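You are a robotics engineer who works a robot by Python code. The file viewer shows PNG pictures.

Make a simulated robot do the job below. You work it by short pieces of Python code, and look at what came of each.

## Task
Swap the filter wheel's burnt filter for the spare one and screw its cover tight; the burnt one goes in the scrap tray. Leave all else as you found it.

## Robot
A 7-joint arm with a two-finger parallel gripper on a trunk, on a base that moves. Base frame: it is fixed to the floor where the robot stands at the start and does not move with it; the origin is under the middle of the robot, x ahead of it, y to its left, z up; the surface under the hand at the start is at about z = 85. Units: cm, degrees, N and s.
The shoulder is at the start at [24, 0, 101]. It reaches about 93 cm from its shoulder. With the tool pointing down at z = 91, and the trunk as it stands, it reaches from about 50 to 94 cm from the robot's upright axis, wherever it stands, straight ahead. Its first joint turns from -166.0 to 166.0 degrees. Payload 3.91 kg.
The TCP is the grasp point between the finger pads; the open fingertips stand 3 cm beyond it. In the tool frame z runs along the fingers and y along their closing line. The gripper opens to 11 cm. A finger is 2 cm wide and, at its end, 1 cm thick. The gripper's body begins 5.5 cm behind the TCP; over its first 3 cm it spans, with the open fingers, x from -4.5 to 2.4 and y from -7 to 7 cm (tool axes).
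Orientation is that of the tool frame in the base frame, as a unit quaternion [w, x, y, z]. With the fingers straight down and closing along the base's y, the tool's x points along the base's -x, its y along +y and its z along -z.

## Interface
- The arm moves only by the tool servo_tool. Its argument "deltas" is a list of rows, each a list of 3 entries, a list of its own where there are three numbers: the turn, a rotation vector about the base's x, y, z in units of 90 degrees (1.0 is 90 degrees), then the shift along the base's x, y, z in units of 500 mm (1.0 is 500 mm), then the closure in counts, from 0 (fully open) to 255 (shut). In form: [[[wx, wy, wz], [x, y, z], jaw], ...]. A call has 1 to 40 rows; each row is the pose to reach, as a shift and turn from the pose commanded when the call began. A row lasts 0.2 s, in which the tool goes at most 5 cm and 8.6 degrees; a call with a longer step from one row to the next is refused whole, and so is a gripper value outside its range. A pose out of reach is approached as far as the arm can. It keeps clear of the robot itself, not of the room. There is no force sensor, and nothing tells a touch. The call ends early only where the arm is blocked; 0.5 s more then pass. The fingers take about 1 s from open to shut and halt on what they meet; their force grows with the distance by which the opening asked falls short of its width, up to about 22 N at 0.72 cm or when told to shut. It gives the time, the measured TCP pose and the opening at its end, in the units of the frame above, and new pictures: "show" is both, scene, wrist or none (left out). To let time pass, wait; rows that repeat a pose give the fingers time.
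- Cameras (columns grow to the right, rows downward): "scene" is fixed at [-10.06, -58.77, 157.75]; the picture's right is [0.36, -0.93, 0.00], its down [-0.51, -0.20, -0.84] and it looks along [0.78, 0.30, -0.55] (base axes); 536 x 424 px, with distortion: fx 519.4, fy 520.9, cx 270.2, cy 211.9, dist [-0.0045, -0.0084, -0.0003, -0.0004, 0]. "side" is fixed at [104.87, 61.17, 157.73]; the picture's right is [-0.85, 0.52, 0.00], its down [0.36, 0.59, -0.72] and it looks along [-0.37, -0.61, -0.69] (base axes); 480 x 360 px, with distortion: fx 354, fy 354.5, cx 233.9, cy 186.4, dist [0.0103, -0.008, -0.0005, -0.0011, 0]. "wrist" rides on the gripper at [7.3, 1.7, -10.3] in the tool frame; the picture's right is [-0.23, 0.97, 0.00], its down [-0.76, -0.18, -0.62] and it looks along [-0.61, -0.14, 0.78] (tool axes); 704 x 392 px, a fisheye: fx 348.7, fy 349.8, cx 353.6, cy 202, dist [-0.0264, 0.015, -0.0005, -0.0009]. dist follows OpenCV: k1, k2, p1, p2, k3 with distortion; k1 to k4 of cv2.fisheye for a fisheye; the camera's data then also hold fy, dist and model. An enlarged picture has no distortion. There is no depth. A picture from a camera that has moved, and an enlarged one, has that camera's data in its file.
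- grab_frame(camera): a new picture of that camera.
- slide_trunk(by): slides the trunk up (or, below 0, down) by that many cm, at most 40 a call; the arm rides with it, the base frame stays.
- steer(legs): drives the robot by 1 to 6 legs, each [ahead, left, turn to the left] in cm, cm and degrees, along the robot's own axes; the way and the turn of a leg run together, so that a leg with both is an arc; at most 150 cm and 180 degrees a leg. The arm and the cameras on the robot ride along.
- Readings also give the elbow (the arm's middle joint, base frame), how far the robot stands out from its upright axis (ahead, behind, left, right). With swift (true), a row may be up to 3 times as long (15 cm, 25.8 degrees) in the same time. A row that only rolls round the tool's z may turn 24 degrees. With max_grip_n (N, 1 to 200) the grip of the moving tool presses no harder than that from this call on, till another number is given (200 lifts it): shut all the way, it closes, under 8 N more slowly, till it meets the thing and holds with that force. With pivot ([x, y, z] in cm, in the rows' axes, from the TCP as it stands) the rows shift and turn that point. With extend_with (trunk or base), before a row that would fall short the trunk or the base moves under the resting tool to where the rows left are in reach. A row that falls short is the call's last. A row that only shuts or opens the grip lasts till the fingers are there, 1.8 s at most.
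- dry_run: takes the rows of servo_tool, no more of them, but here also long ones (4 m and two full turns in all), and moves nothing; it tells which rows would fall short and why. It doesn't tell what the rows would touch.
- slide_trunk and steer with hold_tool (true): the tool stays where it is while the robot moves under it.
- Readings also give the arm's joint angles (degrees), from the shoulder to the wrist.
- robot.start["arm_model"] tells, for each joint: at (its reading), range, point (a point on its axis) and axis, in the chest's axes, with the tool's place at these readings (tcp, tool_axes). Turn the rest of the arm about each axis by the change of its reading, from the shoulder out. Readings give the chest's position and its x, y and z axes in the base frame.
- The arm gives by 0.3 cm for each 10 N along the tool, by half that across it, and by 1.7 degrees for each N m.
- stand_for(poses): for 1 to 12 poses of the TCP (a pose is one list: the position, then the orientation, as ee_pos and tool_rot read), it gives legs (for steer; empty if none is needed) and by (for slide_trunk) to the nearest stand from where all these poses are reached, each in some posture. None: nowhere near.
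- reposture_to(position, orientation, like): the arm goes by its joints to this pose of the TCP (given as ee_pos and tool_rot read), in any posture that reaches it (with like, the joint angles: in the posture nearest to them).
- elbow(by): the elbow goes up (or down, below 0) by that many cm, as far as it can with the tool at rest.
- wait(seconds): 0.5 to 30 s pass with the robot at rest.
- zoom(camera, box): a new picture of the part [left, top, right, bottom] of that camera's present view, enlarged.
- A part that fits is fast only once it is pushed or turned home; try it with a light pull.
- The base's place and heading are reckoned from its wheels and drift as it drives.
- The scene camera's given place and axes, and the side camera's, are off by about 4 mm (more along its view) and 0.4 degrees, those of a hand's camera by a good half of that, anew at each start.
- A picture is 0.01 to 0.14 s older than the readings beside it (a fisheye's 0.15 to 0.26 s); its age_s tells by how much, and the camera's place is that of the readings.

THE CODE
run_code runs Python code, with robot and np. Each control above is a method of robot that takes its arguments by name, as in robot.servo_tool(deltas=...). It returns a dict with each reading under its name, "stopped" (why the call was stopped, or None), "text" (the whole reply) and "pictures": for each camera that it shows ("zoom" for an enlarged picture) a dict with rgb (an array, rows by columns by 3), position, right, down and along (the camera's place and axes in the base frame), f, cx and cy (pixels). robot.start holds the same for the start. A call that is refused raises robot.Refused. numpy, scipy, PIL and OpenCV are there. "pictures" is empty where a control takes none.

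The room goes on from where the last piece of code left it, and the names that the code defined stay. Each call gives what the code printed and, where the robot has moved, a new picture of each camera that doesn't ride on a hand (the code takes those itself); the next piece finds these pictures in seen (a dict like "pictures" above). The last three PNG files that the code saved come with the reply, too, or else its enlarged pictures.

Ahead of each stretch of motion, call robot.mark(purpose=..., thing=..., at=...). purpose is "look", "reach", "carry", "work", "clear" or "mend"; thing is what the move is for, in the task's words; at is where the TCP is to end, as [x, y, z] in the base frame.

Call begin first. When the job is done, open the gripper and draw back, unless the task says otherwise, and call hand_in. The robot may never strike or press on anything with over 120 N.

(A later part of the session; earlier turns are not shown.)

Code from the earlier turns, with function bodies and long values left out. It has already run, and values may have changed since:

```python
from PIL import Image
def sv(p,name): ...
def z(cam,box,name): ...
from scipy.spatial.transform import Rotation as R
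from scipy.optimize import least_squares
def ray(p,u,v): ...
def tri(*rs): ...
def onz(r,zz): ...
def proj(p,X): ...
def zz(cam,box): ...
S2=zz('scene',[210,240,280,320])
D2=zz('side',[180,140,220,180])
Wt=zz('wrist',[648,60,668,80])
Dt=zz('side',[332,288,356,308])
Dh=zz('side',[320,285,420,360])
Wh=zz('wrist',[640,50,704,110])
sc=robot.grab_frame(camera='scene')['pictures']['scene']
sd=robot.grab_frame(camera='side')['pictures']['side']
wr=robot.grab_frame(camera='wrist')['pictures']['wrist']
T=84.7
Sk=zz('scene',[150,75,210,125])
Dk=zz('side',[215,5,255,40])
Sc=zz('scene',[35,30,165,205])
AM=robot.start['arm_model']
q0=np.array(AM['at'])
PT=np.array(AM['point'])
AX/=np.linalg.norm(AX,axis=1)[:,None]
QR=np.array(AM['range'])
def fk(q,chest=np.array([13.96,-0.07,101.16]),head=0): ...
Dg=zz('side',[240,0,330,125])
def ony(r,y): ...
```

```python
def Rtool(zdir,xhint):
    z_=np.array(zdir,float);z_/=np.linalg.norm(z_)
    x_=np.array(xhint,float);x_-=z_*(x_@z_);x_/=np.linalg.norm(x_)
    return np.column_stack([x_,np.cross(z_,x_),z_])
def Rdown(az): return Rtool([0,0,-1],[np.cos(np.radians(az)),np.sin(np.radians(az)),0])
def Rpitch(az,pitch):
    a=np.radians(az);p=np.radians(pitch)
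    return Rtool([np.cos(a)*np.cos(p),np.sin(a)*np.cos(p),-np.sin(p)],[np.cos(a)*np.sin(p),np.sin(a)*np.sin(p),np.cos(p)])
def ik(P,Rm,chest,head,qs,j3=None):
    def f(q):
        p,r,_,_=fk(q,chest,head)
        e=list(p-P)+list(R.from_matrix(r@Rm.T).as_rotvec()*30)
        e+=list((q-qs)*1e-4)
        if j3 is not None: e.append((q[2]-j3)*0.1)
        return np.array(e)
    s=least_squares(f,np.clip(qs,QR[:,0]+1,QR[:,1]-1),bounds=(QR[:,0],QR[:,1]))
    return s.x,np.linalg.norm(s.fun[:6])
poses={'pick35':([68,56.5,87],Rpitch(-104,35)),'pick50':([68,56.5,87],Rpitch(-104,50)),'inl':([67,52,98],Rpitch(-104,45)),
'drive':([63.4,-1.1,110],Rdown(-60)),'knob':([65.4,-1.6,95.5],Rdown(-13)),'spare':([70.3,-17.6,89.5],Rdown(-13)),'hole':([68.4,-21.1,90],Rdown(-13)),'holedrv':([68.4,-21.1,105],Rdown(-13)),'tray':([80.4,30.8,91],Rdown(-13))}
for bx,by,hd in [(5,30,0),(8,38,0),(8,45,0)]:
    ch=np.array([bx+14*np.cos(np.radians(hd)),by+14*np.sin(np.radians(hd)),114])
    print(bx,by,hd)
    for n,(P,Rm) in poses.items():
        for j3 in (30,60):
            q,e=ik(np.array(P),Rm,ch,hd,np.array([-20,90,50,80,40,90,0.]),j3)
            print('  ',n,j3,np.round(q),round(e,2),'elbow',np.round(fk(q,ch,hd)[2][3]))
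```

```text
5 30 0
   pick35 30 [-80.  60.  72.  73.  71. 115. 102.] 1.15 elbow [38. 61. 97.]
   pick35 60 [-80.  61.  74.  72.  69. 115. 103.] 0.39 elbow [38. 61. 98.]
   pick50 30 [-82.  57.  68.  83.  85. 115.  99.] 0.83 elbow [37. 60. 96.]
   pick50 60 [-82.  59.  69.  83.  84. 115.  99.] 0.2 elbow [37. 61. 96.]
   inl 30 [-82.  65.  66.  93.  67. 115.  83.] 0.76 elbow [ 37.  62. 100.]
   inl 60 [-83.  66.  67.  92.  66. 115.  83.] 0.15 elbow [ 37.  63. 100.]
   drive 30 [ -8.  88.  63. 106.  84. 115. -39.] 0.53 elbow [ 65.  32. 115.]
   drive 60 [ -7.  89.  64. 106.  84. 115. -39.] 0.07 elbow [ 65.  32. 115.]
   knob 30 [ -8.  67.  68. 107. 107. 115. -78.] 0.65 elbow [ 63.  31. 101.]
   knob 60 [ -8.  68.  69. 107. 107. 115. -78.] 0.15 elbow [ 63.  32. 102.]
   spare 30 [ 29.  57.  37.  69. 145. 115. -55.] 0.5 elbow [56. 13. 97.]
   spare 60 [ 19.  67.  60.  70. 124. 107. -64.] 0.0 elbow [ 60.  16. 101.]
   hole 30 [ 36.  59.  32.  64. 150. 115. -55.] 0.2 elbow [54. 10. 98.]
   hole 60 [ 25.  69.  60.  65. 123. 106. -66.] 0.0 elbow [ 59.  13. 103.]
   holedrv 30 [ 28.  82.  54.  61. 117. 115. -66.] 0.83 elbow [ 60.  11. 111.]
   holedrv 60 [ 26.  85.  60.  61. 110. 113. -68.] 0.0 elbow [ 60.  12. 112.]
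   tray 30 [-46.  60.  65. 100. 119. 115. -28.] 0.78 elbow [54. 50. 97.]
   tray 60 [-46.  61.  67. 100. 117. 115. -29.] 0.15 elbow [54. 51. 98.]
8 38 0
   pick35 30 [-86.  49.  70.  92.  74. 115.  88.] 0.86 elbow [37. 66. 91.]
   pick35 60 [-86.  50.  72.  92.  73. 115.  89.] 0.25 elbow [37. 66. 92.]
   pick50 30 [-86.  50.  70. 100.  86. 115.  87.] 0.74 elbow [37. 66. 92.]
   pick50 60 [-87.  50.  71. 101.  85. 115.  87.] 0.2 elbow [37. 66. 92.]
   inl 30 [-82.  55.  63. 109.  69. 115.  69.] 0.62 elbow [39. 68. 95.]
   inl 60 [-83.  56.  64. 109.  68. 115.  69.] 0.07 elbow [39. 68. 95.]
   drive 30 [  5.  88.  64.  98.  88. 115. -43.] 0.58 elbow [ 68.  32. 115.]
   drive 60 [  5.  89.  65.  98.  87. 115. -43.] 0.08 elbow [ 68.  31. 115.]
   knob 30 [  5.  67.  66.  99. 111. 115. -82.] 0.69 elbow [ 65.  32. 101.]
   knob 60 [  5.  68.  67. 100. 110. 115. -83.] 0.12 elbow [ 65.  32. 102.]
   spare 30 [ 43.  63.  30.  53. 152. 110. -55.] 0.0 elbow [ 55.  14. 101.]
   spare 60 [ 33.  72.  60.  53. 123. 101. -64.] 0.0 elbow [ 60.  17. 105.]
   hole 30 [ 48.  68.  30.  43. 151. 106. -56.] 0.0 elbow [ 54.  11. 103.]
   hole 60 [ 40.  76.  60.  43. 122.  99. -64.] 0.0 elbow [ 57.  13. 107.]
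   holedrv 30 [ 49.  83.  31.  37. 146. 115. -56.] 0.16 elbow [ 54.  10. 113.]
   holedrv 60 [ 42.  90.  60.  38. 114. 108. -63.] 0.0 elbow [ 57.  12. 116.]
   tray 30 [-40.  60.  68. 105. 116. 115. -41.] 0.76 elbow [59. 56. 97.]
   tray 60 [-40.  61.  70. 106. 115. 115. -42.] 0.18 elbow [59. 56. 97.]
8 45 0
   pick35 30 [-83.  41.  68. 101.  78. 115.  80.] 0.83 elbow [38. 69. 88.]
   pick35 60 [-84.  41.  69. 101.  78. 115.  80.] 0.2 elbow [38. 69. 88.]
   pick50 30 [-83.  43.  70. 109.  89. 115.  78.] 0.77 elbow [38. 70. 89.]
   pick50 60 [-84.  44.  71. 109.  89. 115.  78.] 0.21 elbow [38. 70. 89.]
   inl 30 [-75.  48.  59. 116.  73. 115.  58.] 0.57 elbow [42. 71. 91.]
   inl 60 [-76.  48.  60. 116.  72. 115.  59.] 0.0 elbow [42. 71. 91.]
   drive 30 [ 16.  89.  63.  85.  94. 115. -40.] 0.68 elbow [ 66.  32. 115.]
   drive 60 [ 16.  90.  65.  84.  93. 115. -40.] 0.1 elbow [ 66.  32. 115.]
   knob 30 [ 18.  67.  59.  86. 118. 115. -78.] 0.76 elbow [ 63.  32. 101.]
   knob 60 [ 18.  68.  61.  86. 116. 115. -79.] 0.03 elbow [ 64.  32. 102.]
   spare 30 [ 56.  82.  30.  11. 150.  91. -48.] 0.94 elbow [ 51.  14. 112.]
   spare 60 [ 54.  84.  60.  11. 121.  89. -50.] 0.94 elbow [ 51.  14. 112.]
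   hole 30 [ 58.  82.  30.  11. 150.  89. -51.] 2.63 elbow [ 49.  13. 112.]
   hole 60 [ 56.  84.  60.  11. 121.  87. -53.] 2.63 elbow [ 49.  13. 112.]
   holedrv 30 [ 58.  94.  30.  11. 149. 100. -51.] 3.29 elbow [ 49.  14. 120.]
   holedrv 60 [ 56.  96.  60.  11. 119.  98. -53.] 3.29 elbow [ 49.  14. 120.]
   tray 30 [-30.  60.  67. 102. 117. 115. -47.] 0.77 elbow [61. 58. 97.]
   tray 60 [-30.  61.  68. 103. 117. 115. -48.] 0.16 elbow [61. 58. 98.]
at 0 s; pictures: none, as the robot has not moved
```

```python
def best(P,Rm,ch,hd):
    out=[]
    for j3 in range(50,146,10):
        q,e=ik(np.array(P),Rm,ch,hd,np.array([-20,100,j3,80,40,90,0.]),j3)
        if e<0.05:
            m=np.min(np.minimum(q-QR[:,0],QR[:,1]-q)[:6]);out.append((m,q))
    if not out: return None
    return max(out,key=lambda t:t[0])
for bx,by,cz in [(0,0,110),(3,25,105),(3,25,114),(5,33,105),(5,33,114)]:
    ch=np.array([bx+14,by,cz]);print(bx,by,cz)
    for n,(P,Rm) in poses.items():
        b=best(P,Rm,ch,0)
        print('  ',n,None if b is None else (round(b[0]),np.round(b[1]),np.round(fk(b[1],ch,0)[2][3])))
```

```text
0 0 110
   pick35 None
   pick50 None
   inl None
   drive (13, array([-62., 111.,  70., 115.,  62.,  98.,   1.]), array([ 43.,  28., 124.]))
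   knob (17, array([-59., 107.,  90., 120.,  75.,  82., -47.]), array([ 45.,  28., 120.]))
   spare (25, array([-32.,  90.,  90., 105.,  90.,  90., -60.]), array([ 57.,  16., 110.]))
   hole (25, array([-27.,  91.,  90., 106.,  89.,  90., -65.]), array([ 58.,  13., 111.]))
   holedrv (18, array([-27., 106.,  80., 100.,  73.,  97., -63.]), array([ 56.,  13., 120.]))
   tray (26, array([-61.,  98., 100.,  66.,  79.,  84.,   9.]), array([ 44.,  30., 114.]))
3 25 105
   pick35 (13, array([-69., 104., 130.,  60.,  12., 102., 132.]), array([ 42.,  57., 112.]))
   pick50 (21, array([-78., 101., 110.,  71.,  37.,  94., 119.]), array([ 37.,  59., 111.]))
   inl (15, array([-82., 107., 100.,  78.,  29., 100., 109.]), array([ 35.,  59., 115.]))
   drive (11, array([-20., 113.,  70., 100.,  63., 104., -27.]), array([ 59.,  33., 120.]))
   knob (18, array([-20.,  99.,  80., 108.,  78.,  97., -76.]), array([ 61.,  34., 111.]))
   spare (24, array([  6.,  96.,  90.,  76.,  84.,  91., -70.]), array([ 62.,  18., 109.]))
   hole (23, array([ 12.,  96.,  90.,  73.,  84.,  92., -71.]), array([ 61.,  14., 109.]))
   holedrv (12, array([ 15., 112.,  90.,  62.,  71., 100., -66.]), array([ 58.,  13., 118.]))
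   tray (24, array([-54., 100.,  90.,  94.,  80.,  89., -27.]), array([ 51.,  52., 111.]))
3 25 114
   pick35 (16, array([-67.,  94., 130.,  54.,  19.,  99., 135.]), array([ 43.,  57., 114.]))
   pick50 (27, array([-75.,  97., 120.,  68.,  36.,  87., 125.]), array([ 39.,  59., 117.]))
   inl (20, array([-80., 104., 110.,  80.,  30.,  92., 115.]), array([ 36.,  59., 122.]))
   drive (12, array([-23., 112.,  80., 109.,  66.,  92., -28.]), array([ 59.,  35., 128.]))
   knob (27, array([-21.,  94.,  90., 111.,  86.,  88., -77.]), array([ 62.,  34., 117.]))
   spare (31, array([  7.,  93., 100.,  77.,  85.,  81., -70.]), array([ 62.,  17., 115.]))
   hole (31, array([ 12.,  93., 100.,  73.,  84.,  81., -71.]), array([ 61.,  14., 115.]))
   holedrv (21, array([ 12., 103.,  90.,  70.,  78.,  94., -70.]), array([ 61.,  14., 122.]))
   tray (27, array([-53.,  97., 100.,  95.,  84.,  79., -28.]), array([ 51.,  51., 118.]))
5 33 105
   pick35 (23, array([-81.,  99., 110.,  82.,  26.,  92., 114.]), array([ 38.,  68., 109.]))
   pick50 (26, array([-85.,  97., 100.,  91.,  44.,  89., 104.]), array([ 36.,  68., 109.]))
   inl (22, array([-87., 102.,  90.,  96.,  33.,  93.,  95.]), array([ 34.,  68., 112.]))
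   drive (7, array([ -6., 110.,  70.,  93.,  68., 108., -34.]), array([ 63.,  33., 118.]))
   knob (17, array([ -7.,  97.,  80., 101.,  81.,  98., -82.]), array([ 65.,  34., 110.]))
   spare (23, array([ 20., 101., 100.,  61.,  76.,  87., -68.]), array([ 61.,  17., 111.]))
   hole (24, array([ 27., 100., 100.,  55.,  76.,  88., -68.]), array([ 59.,  14., 111.]))
   holedrv (12, array([ 33., 112., 100.,  41.,  68., 100., -61.]), array([ 55.,  12., 118.]))
   tray (23, array([-48., 101.,  90., 100.,  79.,  88., -39.]), array([ 55.,  57., 112.]))
5 33 114
   pick35 (27, array([-77.,  94., 120.,  77.,  27.,  87., 123.]), array([ 40.,  67., 115.]))
   pick50 (31, array([-82.,  93., 110.,  88.,  46.,  81., 110.]), array([ 37.,  68., 115.]))
   inl (25, array([-86.,  99., 100.,  97.,  37.,  86., 101.]), array([ 35.,  68., 119.]))
   drive (16, array([ -9., 108.,  80., 101.,  70.,  96., -35.]), array([ 63.,  35., 126.]))
   knob (26, array([ -8.,  94.,  90., 103.,  86.,  89., -82.]), array([ 65.,  35., 116.]))
   spare (32, array([ 20.,  92., 100.,  62.,  84.,  82., -68.]), array([ 62.,  17., 115.]))
   hole (32, array([ 27.,  92., 100.,  55.,  83.,  83., -68.]), array([ 60.,  14., 115.]))
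   holedrv (18, array([ 28., 106., 100.,  52.,  72.,  92., -66.]), array([ 58.,  13., 123.]))
   tray (26, array([-47.,  98., 100., 100.,  84.,  79., -39.]), array([ 56.,  57., 118.]))
at 0 s; pictures: none, as the robot has not moved
```

```python
for uv in [(479,359),(479,250),(479,150),(400,359),(345,226),(389,265)]:
    print(uv,onz(ray(sd,*uv),0))
for uv in [(595,2),(640,15),(680,30)]:
    print(uv,onz(ray(wr,*uv),0),onz(ray(wr,*uv),25),onz(ray(wr,*uv),84.7))
sv(zz('wrist',[560,0,704,100]),'a.png')
sv(zz('scene',[0,280,200,424]),'b.png')
sv(zz('side',[290,130,480,360]),'c.png')
```

```text
(479, 359) [-14.344  66.317   0.   ]
(479, 250) [-67.502  32.747   0.   ]
(479, 150) [-149.505  -18.997    0.   ]
(400, 359) [14.429 48.773  0.   ]
(345, 226) [-17.568 -17.191   0.   ]
(389, 265) [-18.494  14.025   0.   ]
(595, 2) [68.096 90.764  0.   ] [64.061 72.058 25.   ] [54.425 27.388 84.7  ]
(640, 15) [ 72.849 117.213   0.   ] [67.844 93.111 25.   ] [55.892 35.553 84.7  ]
(680, 30) [ 78.641 147.198  -0.   ] [ 72.454 116.977  25.   ] [57.68  44.809 84.7  ]
at 0 s; pictures: a.png, b.png, c.png
```

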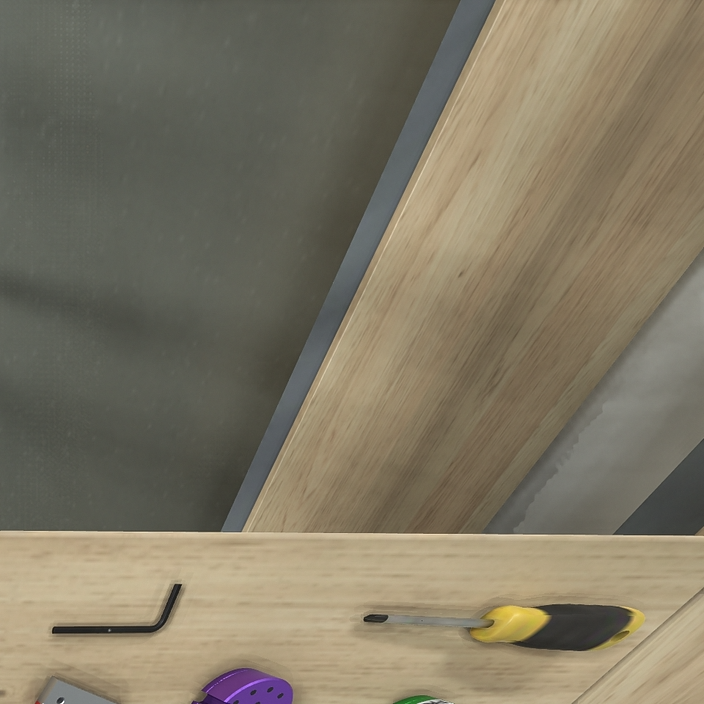

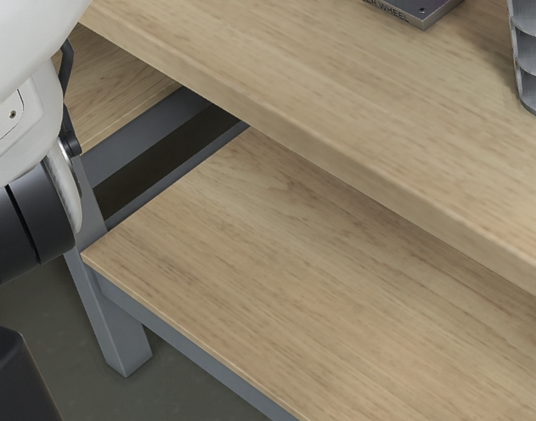

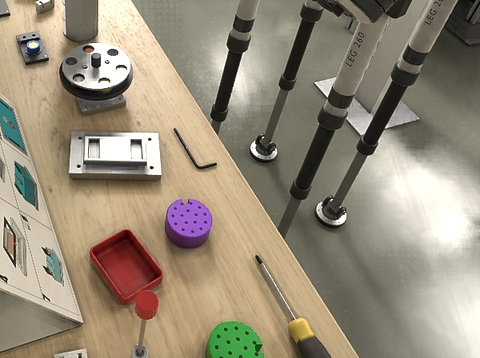

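```python
W5=zz('wrist',[560,0,704,100])
T=84.7
print('seam',onz(ray(W5,575,703),T),onz(ray(W5,703,588),T))
print('butt',onz(ray(W5,644,618),86.5))
print('shelf',onz(ray(W5,245,530),25),onz(ray(W5,493,2),25))
W6=zz('wrist',[670,40,704,130]);sv(W6,'a.png')
W7=zz('wrist',[660,0,704,60]);sv(W7,'b.png')
```

```text
seam [76.733 62.911 84.7  ] [67.551 64.851 84.7  ]
butt [68.177 59.279 86.5  ]
shelf [65.522 71.39  25.   ] [17.987 82.017 25.   ]
at 0 s; pictures: a.png, b.png
```

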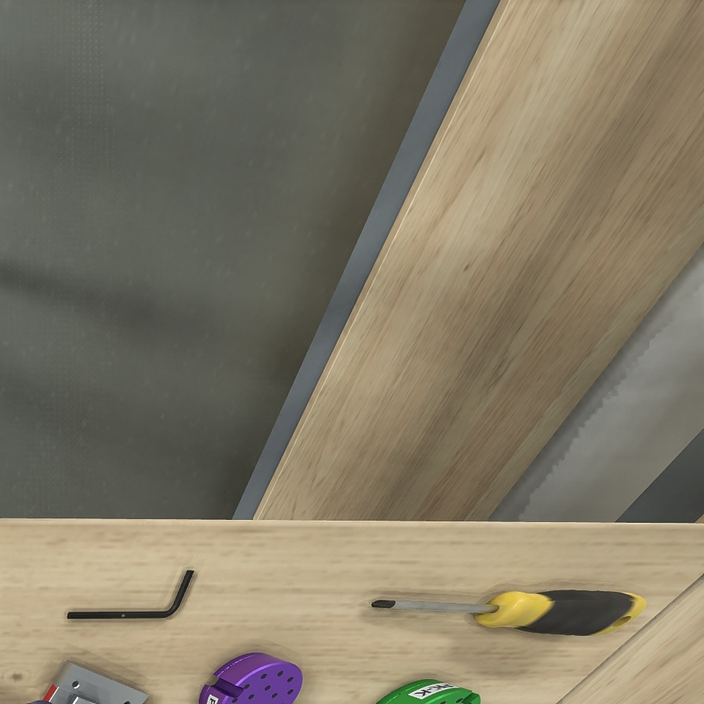

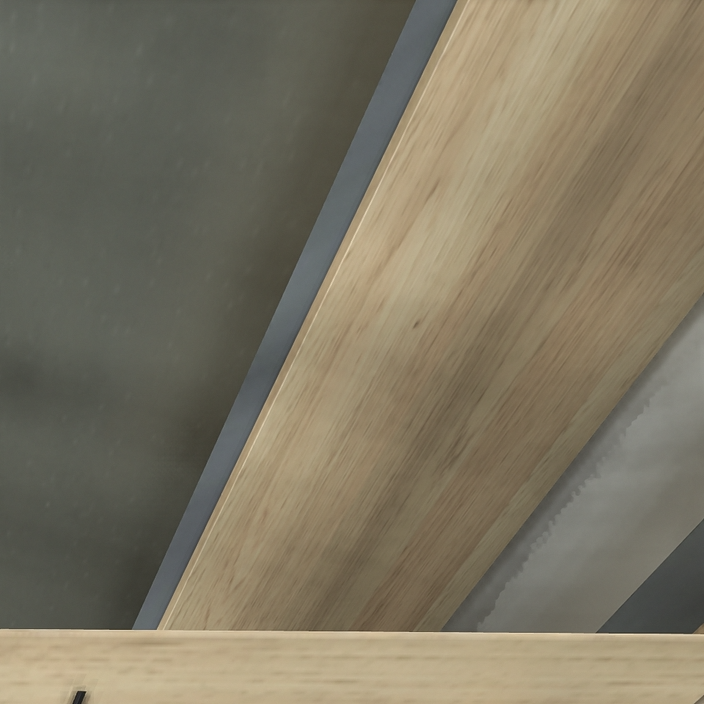

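```python
REF=dict(sc=sc,sd=sd,wr=wr,wheelS=zz('scene',[115,210,195,275]),wheelD=zz('side',[205,150,275,205]),wheelW=zz('wrist',[315,65,455,205]),drvD=Dh,drvW=W5,
 spareS=S2,spareD=D2)
def info(r):
    print('t',r['time_s'],'pos',r['ee_pos'],'rot',r['tool_rot'],'gap',r['finger_gap'],'stop',r['stopped'])
    print('  q',r['joint angles'],'elbow',r['elbow'],'chest',r['chest position'],'base',r['robot x, y, heading'])
robot.mark(purpose='reach',thing='screwdriver',at=[67.3,56.8,87.6])
r=robot.steer(legs=[[4,30,0]]);info(r)
r=robot.slide_trunk(by=12);info(r)
print(r['text'])
wr1=robot.grab_frame(camera='wrist')['pictures']['wrist'];sv(wr1,'a.png')
```

```text
t 3.1 pos [59.5, 26.46, 112.48] rot [0.0, 0.004, 1.0, 0.001] gap 10.99 stop None
  q [-61.8, 113.4, 50.1, 114.5, 49.3, 111.8, 110.5] elbow [46.09, 56.5, 117.44] chest [18.04, 29.42, 100.87] base [4.12, 29.42, -0.5]
t 5.1 pos [59.56, 26.53, 124.25] rot [0.0, 0.004, 1.0, 0.001] gap 10.99 stop None
  q [-61.9, 113.5, 50.2, 114.7, 49.3, 111.6, 110.5] elbow [45.74, 56.13, 129.28] chest [18.08, 29.37, 112.86] base [4.13, 29.44, -0.5]
time_s: 5.1
ee_pos: [59.56, 26.53, 124.25]
tool_rot: [0.0, 0.004, 1.0, 0.001]
finger_gap: 10.99
joint angles: [-61.9, 113.5, 50.2, 114.7, 49.3, 111.6, 110.5]
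elbow: [45.74, 56.13, 129.28]
trunk travel left (down, up): [-64.5, 3.7]
robot x, y, heading: [4.13, 29.44, -0.5]
stands out: [60.2, 34.0, 34.0, 34.0]
chest position: [18.08, 29.37, 112.86]
chest axes: [[1.0, -0.0077, -0.0002], [0.0077, 1.0, 0.0], [0.0002, 0.0, 1.0]]
at 5 s; pictures: scene, side, a.png
```

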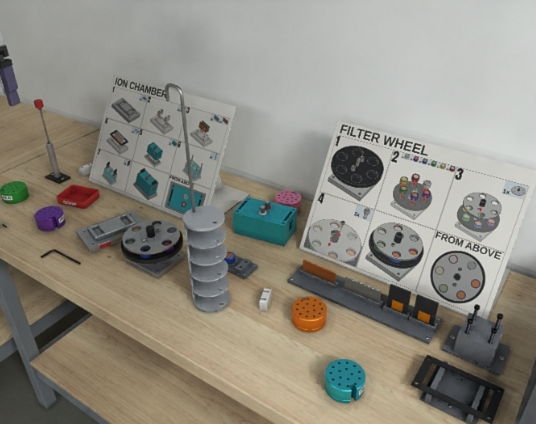

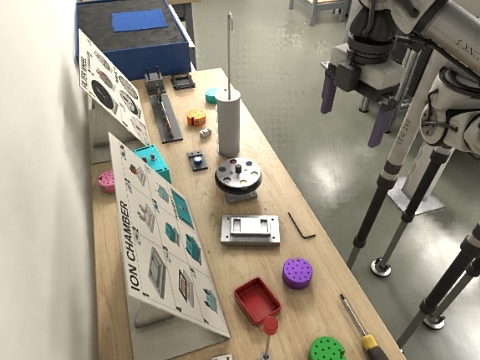

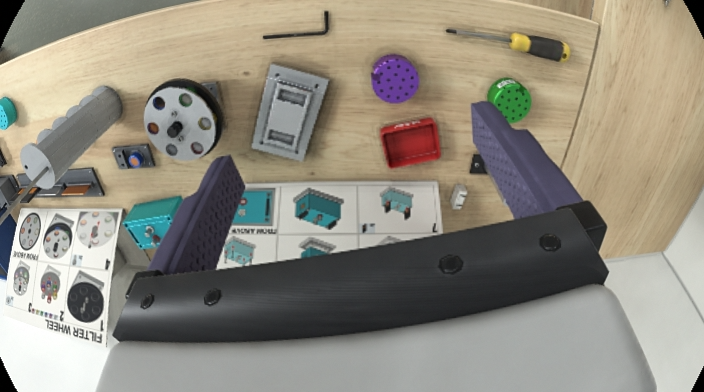

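```python
W8=zz('wrist',[440,0,580,90]);sv(W8,'a.png')
W9=zz('wrist',[500,15,580,80]);sv(W9,'b.png')
W10=zz('wrist',[620,0,704,70]);sv(W10,'c.png')
print(onz(ray(wr1,667,3),85))
```

```text
[60.027 83.242 85.   ]
at 5 s; pictures: a.png, b.png, c.png
```

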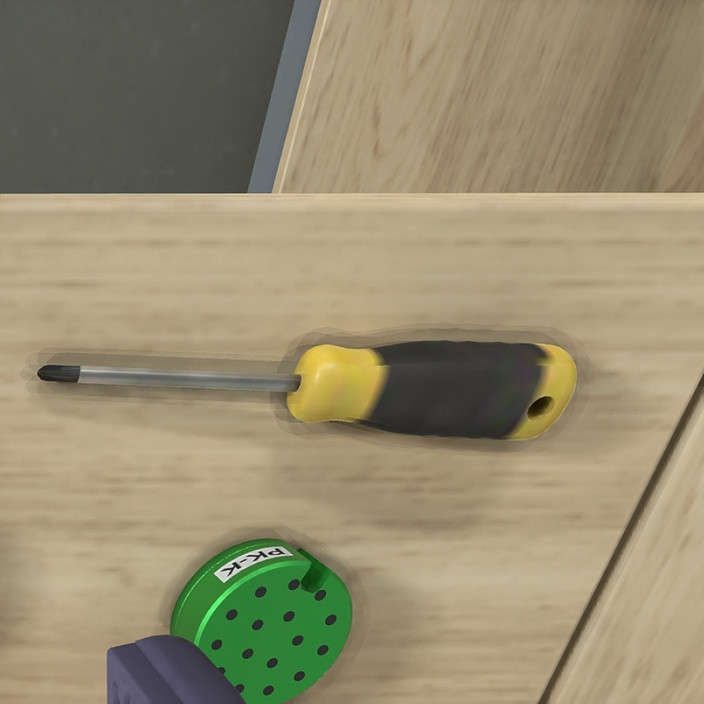

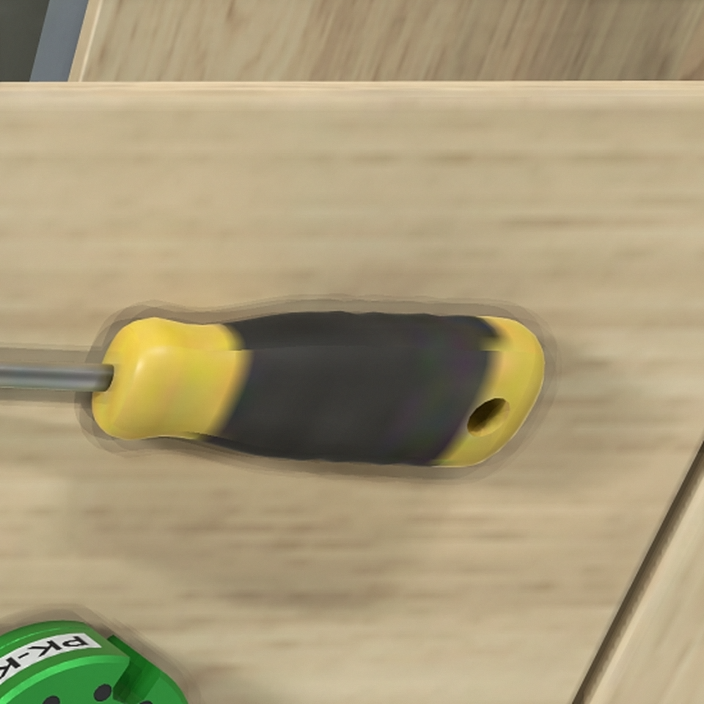

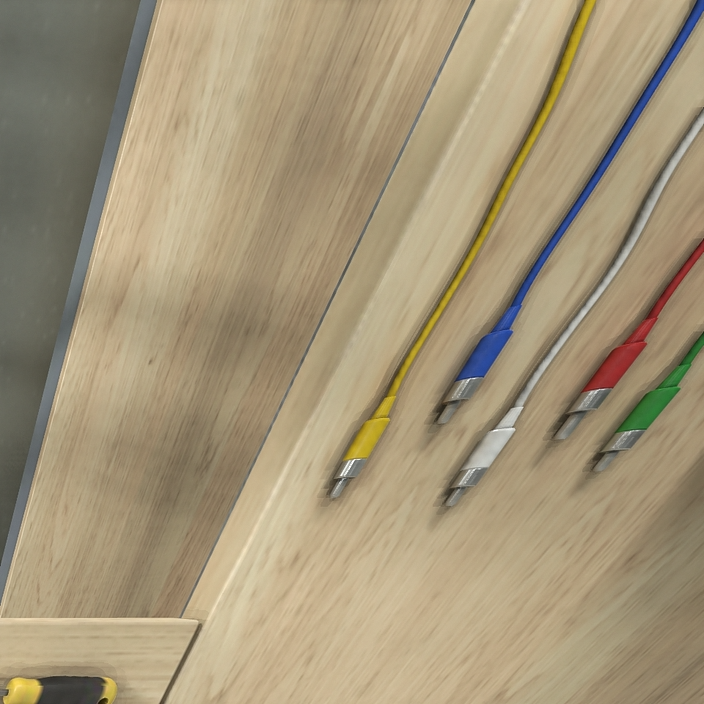

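```python
print('tip',tri(ray(W8,38,373),ray(Wt,218,378)),onz(ray(W8,38,373),85.1))
print('junc',tri(ray(W8,297,383),ray(Wh,464,379)),onz(ray(W8,297,383),85.85))
tip=np.array([63.537,38.896,85.08]);jn=np.array([66.021,48.678,85.822])
def linedist(r,a,u):
    o,d=r;n=np.cross(u,d);n/=np.linalg.norm(n)
    A=np.array([u,-d]).T;s=np.linalg.lstsq(A,o-a,rcond=None)[0]
    return round(s[0],2),round((o-a)@n,2)
a=onz(ray(W8,38,373),85.1);b=onz(ray(W8,297,383),85.85);u=(b-a)/np.linalg.norm(b-a);print(a,u,np.degrees(np.arctan2(u[1],u[0])))
for uv in [(150,317),(130,439),(210,323),(180,435),(280,313),(260,453),(350,312),(320,461),(450,316),(420,464),(505,317),(470,465),(543,365)]:
    print(uv,linedist(ray(W9,*uv),a,u))
for uv in [(200,372),(200,388)]: print(linedist(ray(W8,*uv),a,u))
```

```text
tip (array([63.704, 38.927, 84.86 ]), [0.08, 0.08]) [63.568 38.889 85.1  ]
junc (array([66.217, 48.69 , 85.648]), [0.03, 0.03]) [66.133 48.609 85.85 ]
[63.568 38.889 85.1  ] [0.254 0.964 0.074] 75.21780843696698
(150, 317) (np.float64(10.72), np.float64(1.34))
(130, 439) (np.float64(11.03), np.float64(-1.35))
(210, 323) (np.float64(12.2), np.float64(1.26))
(180, 435) (np.float64(12.24), np.float64(-1.22))
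(280, 313) (np.float64(13.79), np.float64(1.52))
(260, 453) (np.float64(14.33), np.float64(-1.55))
(350, 312) (np.float64(15.44), np.float64(1.6))
(320, 461) (np.float64(15.86), np.float64(-1.68))
(450, 316) (np.float64(17.83), np.float64(1.59))
(420, 464) (np.float64(18.33), np.float64(-1.65))
(505, 317) (np.float64(19.13), np.float64(1.61))
(470, 465) (np.float64(19.55), np.float64(-1.63))
(543, 365) (np.float64(20.46), np.float64(0.63))
(np.float64(6.27), np.float64(0.25))
(np.float64(6.4), np.float64(-0.3))
at 5 s; pictures: none, as the robot has not moved
```

```python
from scipy.spatial.transform import Slerp
from scipy.interpolate import PchipInterpolator, CubicSpline
def q2R(q): return R.from_quat([q[1],q[2],q[3],q[0]]).as_matrix()
class St: pass
S=St();S.last=r;S.P=np.array(r['ee_pos'],float);S.R=q2R(r['tool_rot']);S.jaw=0
def jawc(gap): return int(np.clip(round(255*(1-gap/11)),0,255))
def rows_from(poses):
    rows=[];prev=np.zeros(3)
    for P,Rm,j in poses:
        v=R.from_matrix(Rm@S.R.T).as_rotvec();a=np.linalg.norm(v)
        if a>1e-6:
            c=[v+k*2*np.pi*v/a for k in(-1,0,1)];v=min(c,key=lambda w:np.linalg.norm(w-prev))
        prev=v
        rows.append([[float(x) for x in v/(np.pi/2)],[float(x) for x in (np.array(P)-S.P)/50],int(round(j))])
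    return rows
def plan(wps,v=4.0,w=7.5,nmin=2):
    # flowing path through waypoints (P,R,jaw), eased at both ends
    W=[(S.P,S.R,S.jaw)]+[(np.array(P,float),Rm,j) for P,Rm,j in wps]
    L=[0]
    for a_,b_ in zip(W[:-1],W[1:]):
        L.append(L[-1]+max(np.linalg.norm(b_[0]-a_[0])/v,np.degrees(R.from_matrix(b_[1]@a_[1].T).magnitude())/w,1e-3))
    L=np.array(L);fp=PchipInterpolator(L,[x[0] for x in W]);sl=Slerp(L,R.from_matrix([x[1] for x in W]))
    n=max(nmin,int(np.ceil(L[-1]+2)))
    while True:
        sp=np.minimum(np.minimum(np.arange(1,n+1),np.arange(n,0,-1))/3,1.0);s=np.cumsum(sp)/sp.sum()*L[-1];s[-1]=L[-1]
        out=[(fp(t),sl(min(t,L[-1])).as_matrix(),np.interp(t,L,[x[2] for x in W])) for t in s]
        ch=[W[0]]+out
        if all(np.linalg.norm(b_[0]-a_[0])<4.9 and np.degrees(R.from_matrix(b_[1]@a_[1].T).magnitude())<8.4 for a_,b_ in zip(ch[:-1],ch[1:])): return out
        n+=1
def run(poses,quiet=False,**kw):
    for i in range(0,len(poses),40):
        ch=poses[i:i+40]
        r=robot.servo_tool(deltas=rows_from(ch),**kw);S.last=r
        S.P,S.R,S.jaw=np.array(ch[-1][0],float),ch[-1][1],ch[-1][2]
        if r['stopped']:
            print('STOPPED',r['text']);S.P=np.array(r['ee_pos'],float);S.R=q2R(r['tool_rot']);break
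    if not quiet:
        info(r);print('  err',np.array(r['ee_pos'])-S.P,np.degrees(R.from_matrix(q2R(r['tool_rot'])@S.R.T).as_rotvec()))
    return r
def dry(poses):
    print(len(poses),robot.dry_run(deltas=rows_from(poses[:40]))['text'])
def grab(c): return robot.grab_frame(camera=c)['pictures'][c]
tip0=np.array([63.65,38.9,84.95]);u0=np.array([0.254,0.964,0.076]);u0/=np.linalg.norm(u0)
Rg=Rpitch(-104.8,30)
cross=tip0+16.6*u0
Pg=cross-2.2*Rg[:,2];print(cross,Pg,'fingertip corner z',(Pg+3*Rg[:,2]-Rg[:,0])[2],'body corner z',(Pg-5.5*Rg[:,2]-4.5*Rg[:,0])[2])
Ppre=Pg-4*Rg[:,2]+np.array([0,0,2.5])
Rmid=Slerp([0,1],R.from_matrix([S.R,Rg]))(0.6).as_matrix()
pl=plan([([66,52,106],Rmid,jawc(7)),(Ppre,Rg,jawc(6))])
dry(pl)
```

```text
[67.867 54.906 86.212] [68.354 56.748 87.312] fingertip corner z 84.94583456614903 body corner z 86.16474565290349
15 every row is in reach
at 5 s; pictures: scene, side
```

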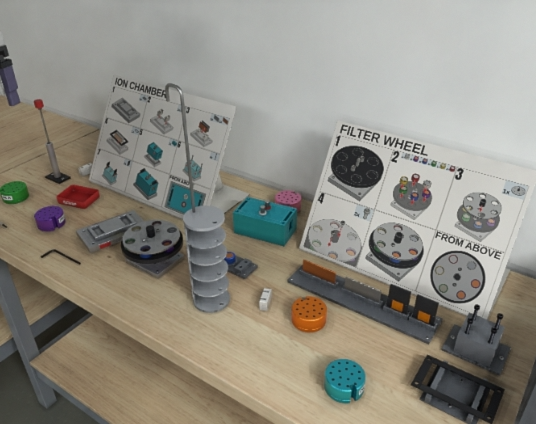

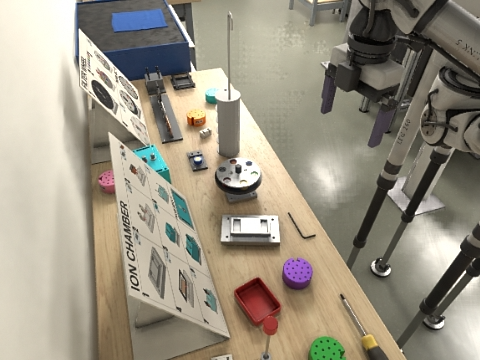

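```python
CAL={}
CAL['w1_wheel']=zz('wrist',[135,70,235,170]);CAL['w1_ion']=zz('wrist',[240,55,345,165]);CAL['w1_spare']=zz('wrist',[105,130,165,185]);CAL['w1_puck']=zz('wrist',[365,48,430,110]);CAL['w1_tray']=zz('wrist',[375,108,448,175]);CAL['w1_green']=zz('wrist',[480,72,540,130])
r=run(pl)
wr2=grab('wrist');sv(wr2,'a.png')
W11=zz('wrist',[250,40,450,240]);sv(W11,'b.png')
```

```text
t 8.9 pos [69.25, 60.13, 91.95] rot [-0.397, -0.529, 0.685, -0.305] gap 6.03 stop None
  q [-73.9, 86.4, 102.7, 55.1, 34.8, 110.9, 119.0] elbow [41.47, 62.54, 109.95] chest [18.11, 29.54, 112.73] base [4.12, 29.44, -0.5]
  err [0.011 0.033 0.138] [-0.059  0.144  0.083]
at 9 s; pictures: scene, side, a.png, b.png
```

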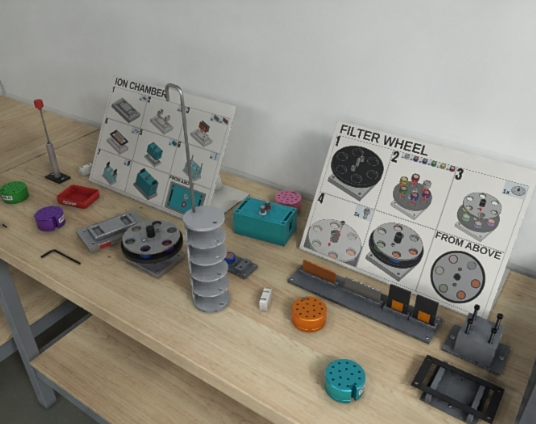

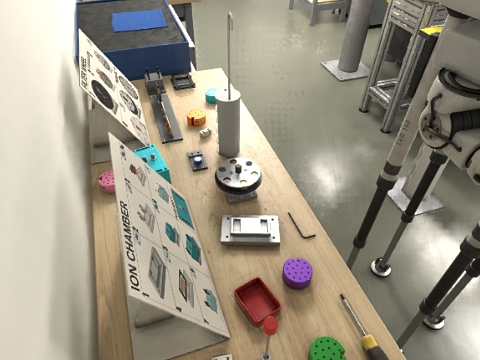

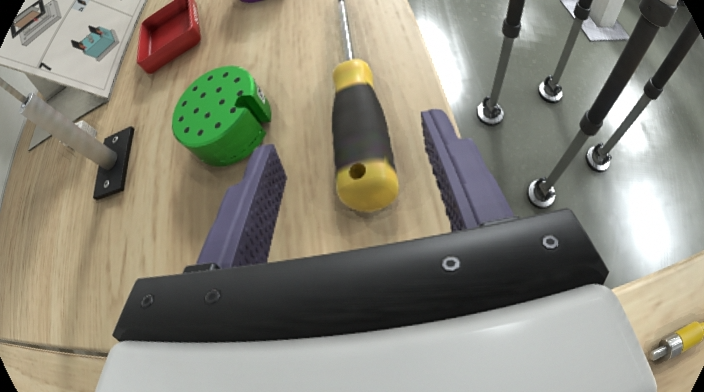

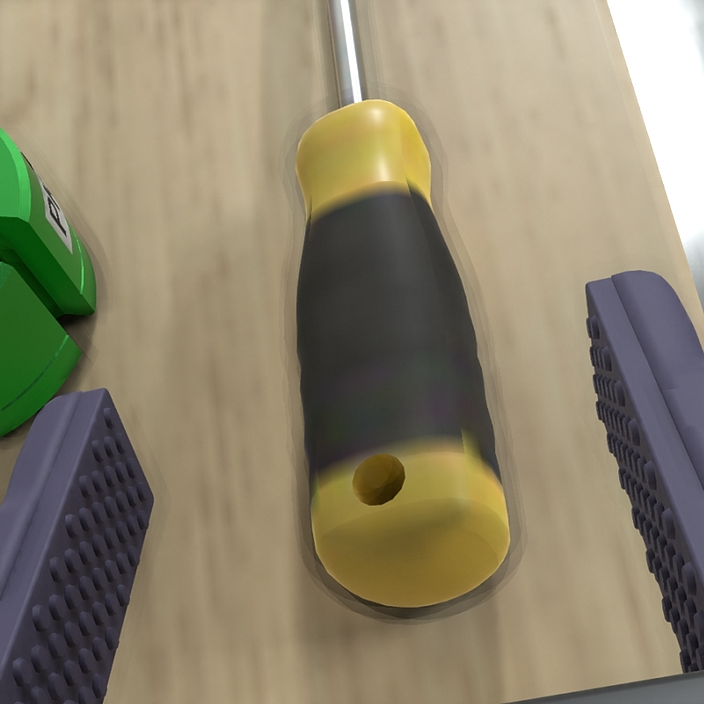

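```python
def tp(r=None):
    r=r or S.last; return np.array(r['ee_pos'],float),q2R(r['tool_rot'])
Pm,Rm=tp()
for c in [(1,3.015,3),(1,-3.015,3),(-1,-3.015,3)]: print(c,proj(W11,Pm+Rm@np.array(c)))
for uv in [(297,160),(430,160),(297,310),(474,310),(303,420),(490,420),(313,520),(509,520),(331,20),(357,20),(338,100),(365,100),(415,607)]:
    print(uv,linedist(ray(W11,*uv),tip0,u0))
print('hole',tri(ray(W11,378,480),ray(W9,488,417)))
G2=zz('wrist',[165,60,280,175]);sv(G2,'a.png');sv(CAL['w1_green'],'b.png')
```

```text
(1, 3.015, 3) [598.771 292.695]
(1, -3.015, 3) [148.988 389.16 ]
(-1, -3.015, 3) [196.656 507.88 ]
(297, 160) (np.float64(10.66), np.float64(-1.58))
(430, 160) (np.float64(11.19), np.float64(1.11))
(297, 310) (np.float64(14.58), np.float64(-1.86))
(474, 310) (np.float64(15.16), np.float64(1.44))
(303, 420) (np.float64(17.09), np.float64(-1.93))
(490, 420) (np.float64(17.61), np.float64(1.37))
(313, 520) (np.float64(19.15), np.float64(-1.91))
(509, 520) (np.float64(19.63), np.float64(1.38))
(331, 20) (np.float64(6.44), np.float64(-0.52))
(357, 20) (np.float64(6.56), np.float64(0.06))
(338, 100) (np.float64(8.98), np.float64(-0.58))
(365, 100) (np.float64(9.09), np.float64(-0.02))
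(415, 607) (np.float64(20.92), np.float64(-0.38))
hole (array([68.909, 57.09 , 87.502]), [0.14, 0.14])
at 9 s; pictures: a.png, b.png
```

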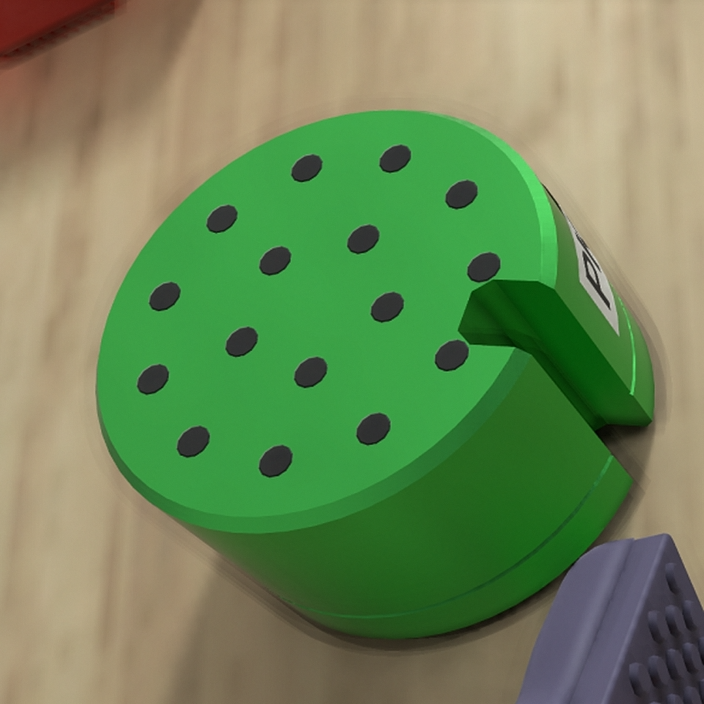

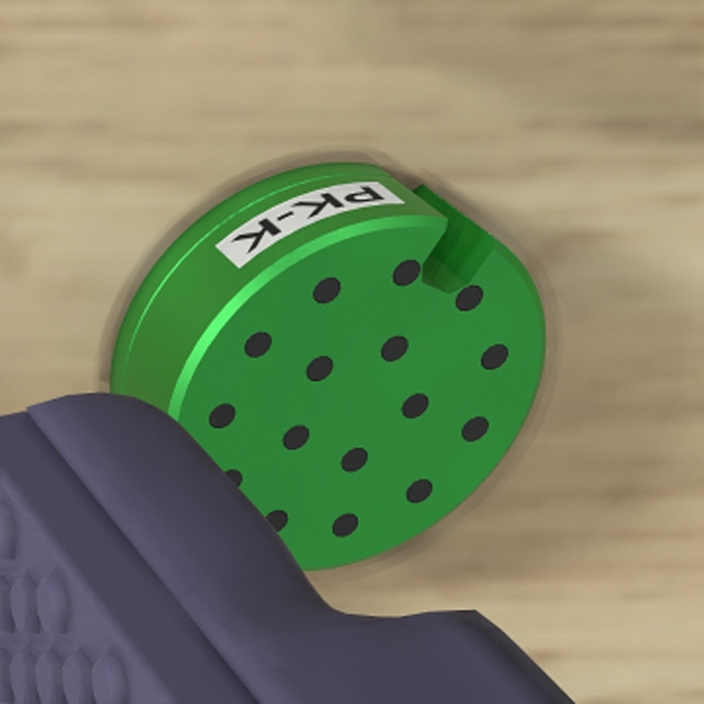

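```python
OBS=[]  # (camera, pose id, tool R, ray, point name)
POSE={'w1':q2R([0.0,0.004,1.0,0.001]),'w2':Rm.copy()}
CAL['w2_green']=G2;CAL['w2_f']=W11;TP2=(Pm.copy(),Rm.copy())
Pg2=Pg+np.array([0.05,0,-0.05])
pl=plan([(Pg2-1.2*Rg[:,2]+np.array([0,0,0.3]),Rg,jawc(5.5)),(Pg2,Rg,jawc(5))],v=2.0)
pl+=[(Pg2,Rg,255)]
r=run(pl)
wr3=grab('wrist');sv(wr3,'a.png')
sv(zz('wrist',[250,20,450,260]),'b.png')
```

```text
t 11.1 pos [68.41, 56.74, 87.44] rot [-0.397, -0.529, 0.685, -0.305] gap 3.32 stop None
  q [-76.7, 82.8, 104.0, 63.0, 37.4, 104.3, 117.8] elbow [40.1, 62.78, 107.22] chest [18.1, 29.53, 112.73] base [4.12, 29.44, -0.5]
  err [ 0.006 -0.008  0.178] [-0.059  0.144  0.083]
at 11 s; pictures: scene, side, a.png, b.png
```

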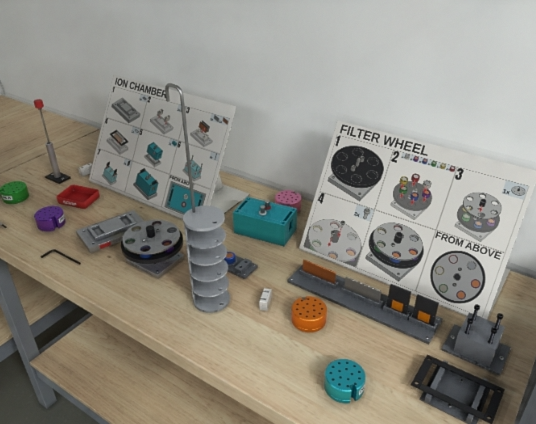

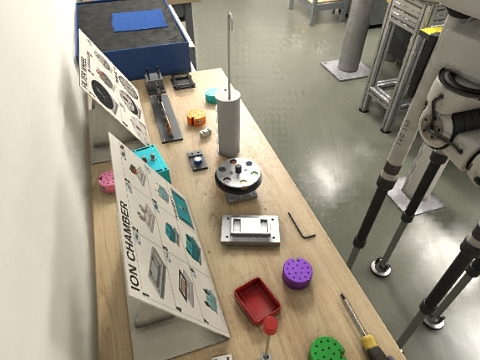

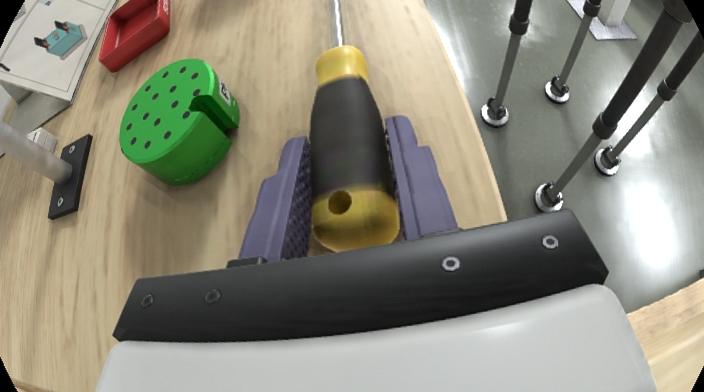

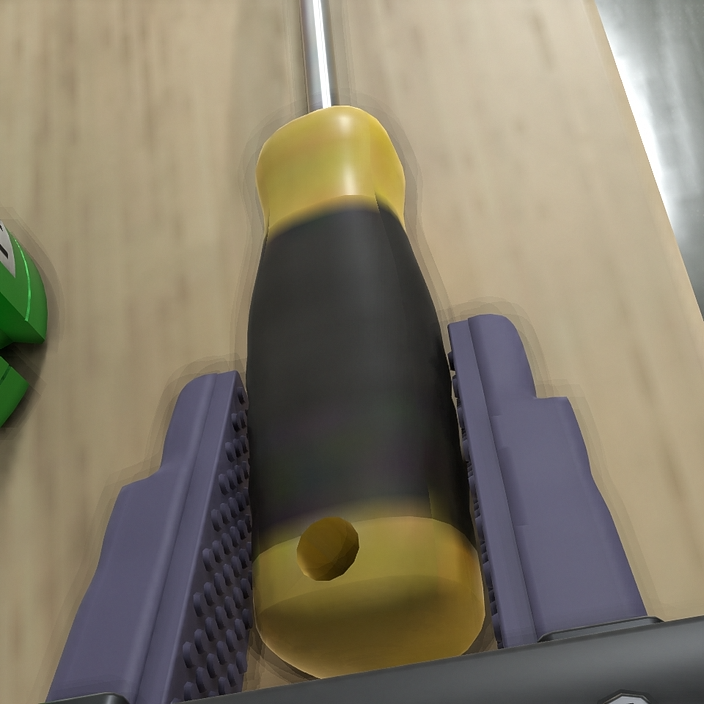

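```python
CAL['w3_green']=zz('wrist',[112,55,245,188]);POSE['w3']=tp()[1];TP3=tp()
def plan_off(wps,off,v=4.0,w=7.5,nmin=2):
    # like plan, but the waypoints are those of a point that rides with the tool
    off=np.array(off,float)
    W=[(S.P+S.R@off,S.R,S.jaw)]+[(np.array(P,float),Rm,j) for P,Rm,j in wps]
    L=[0]
    for a_,b_ in zip(W[:-1],W[1:]):
        L.append(L[-1]+max(np.linalg.norm(b_[0]-a_[0])/v,np.linalg.norm(b_[0]-b_[1]@off-a_[0]+a_[1]@off)/v,np.degrees(R.from_matrix(b_[1]@a_[1].T).magnitude())/w,1e-3))
    L=np.array(L);fp=PchipInterpolator(L,[x[0] for x in W]);sl=Slerp(L,R.from_matrix([x[1] for x in W]))
    n=max(nmin,int(np.ceil(L[-1]+2)))
    while True:
        sp=np.minimum(np.minimum(np.arange(1,n+1),np.arange(n,0,-1))/3,1.0);s=np.cumsum(sp)/sp.sum()*L[-1];s[-1]=L[-1]
        out=[]
        for t in s:
            Rm=sl(min(t,L[-1])).as_matrix();out.append((fp(t)-Rm@off,Rm,np.interp(t,L,[x[2] for x in W])))
        ch=[(S.P,S.R)]+out
        if all(np.linalg.norm(b_[0]-a_[0])<4.9 and np.degrees(R.from_matrix(b_[1]@a_[1].T).magnitude())<8.4 for a_,b_ in zip(ch[:-1],ch[1:])): return out
        n+=1
def slerp(A,B,t): return Slerp([0,1],R.from_matrix([A,B]))(t).as_matrix()
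Pm,Rm=tp();PICK=(S.P.copy(),S.R.copy())
tip_t=Rm.T@(tip0-Pm);s_t=-Rm.T@u0;print(tip_t,s_t,np.degrees(np.arctan2(s_t[0],s_t[2])))
Rup=Rpitch(-15,90+25.6)
print(Rup@s_t)
robot.mark(purpose='carry',thing='screwdriver',at=[57,5,105])
pl=plan_off([(tip0+[0,0,3],slerp(Rg,Rup,0.03),255),([60,24,92],slerp(Rg,Rup,0.55),255),([56,5,87],Rup,255)],tip_t)
dry(pl)
for P,Rm_,j in pl[::2]: print(P,P+Rm_@tip_t)
```

```text
[ 7.047  0.066 17.247] [0.431 0.001 0.902] 25.54661160149467
[-0.001 -0.    -1.   ]
19 every row is in reach
[68.219 56.767 88.769] [63.642 38.915 86.032]
[66.519 56.298 93.531] [63.55  38.486 88.943]
[63.727 52.837 97.966] [62.877 35.805 90.461]
[ 61.033  46.975 101.84 ] [61.812 31.539 91.436]
[ 58.833  39.881 105.013] [60.645 26.749 91.921]
[ 57.453  32.737 107.271] [59.631 22.369 91.945]
[ 56.714  25.264 108.286] [58.641 17.843 91.306]
[ 56.503  17.271 108.099] [57.612 12.946 90.011]
[ 56.778   8.975 106.721] [56.546  7.722 88.134]
[ 57.076   4.78  105.599] [56.  5. 87.]
at 11 s; pictures: scene, side, 084_zoom.png
```

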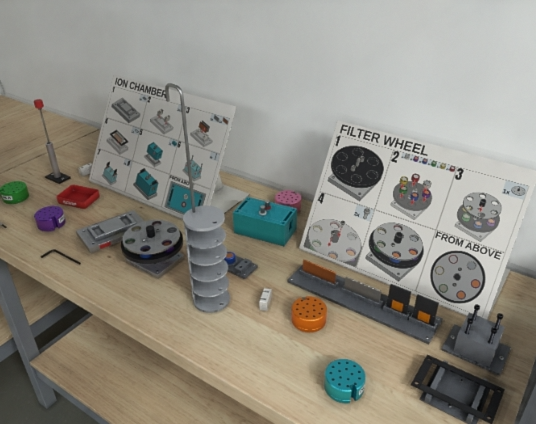

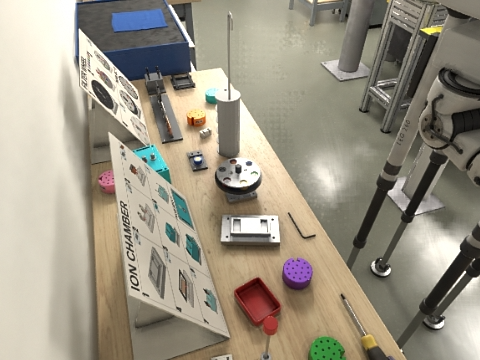

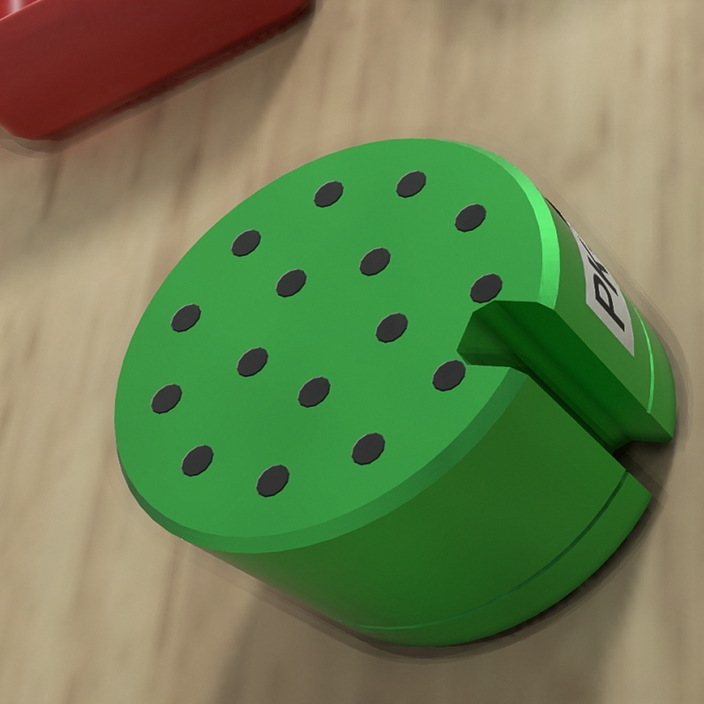

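```python
r=run(plan_off([(tip0+[0,0,4],slerp(Rg,Rup,0.05),255)],tip_t,v=3))
w=zz('wrist',[250,20,450,260])
Image.fromarray(np.hstack([w['rgb'],np.array(Image.open('b.png').convert('RGB'))])).save('a.png')
Pm,Rm=tp()
D=zz('side',[325,270,425,360]);sv(D,'c.png');print(proj(D,Pm+Rm@tip_t))
```

```text
t 12.4 pos [67.43, 56.76, 92.67] rot [-0.383, -0.569, 0.672, -0.28] gap 3.32 stop None
  q [-81.3, 88.9, 102.2, 71.7, 35.3, 101.7, 108.9] elbow [37.02, 64.24, 111.24] chest [18.11, 29.53, 112.73] base [4.12, 29.44, -0.5]
  err [-0.015 -0.021  0.115] [ 0.069  0.215 -0.181]
[112.798  57.892]
at 12 s; pictures: scene, side, a.png, c.png
```

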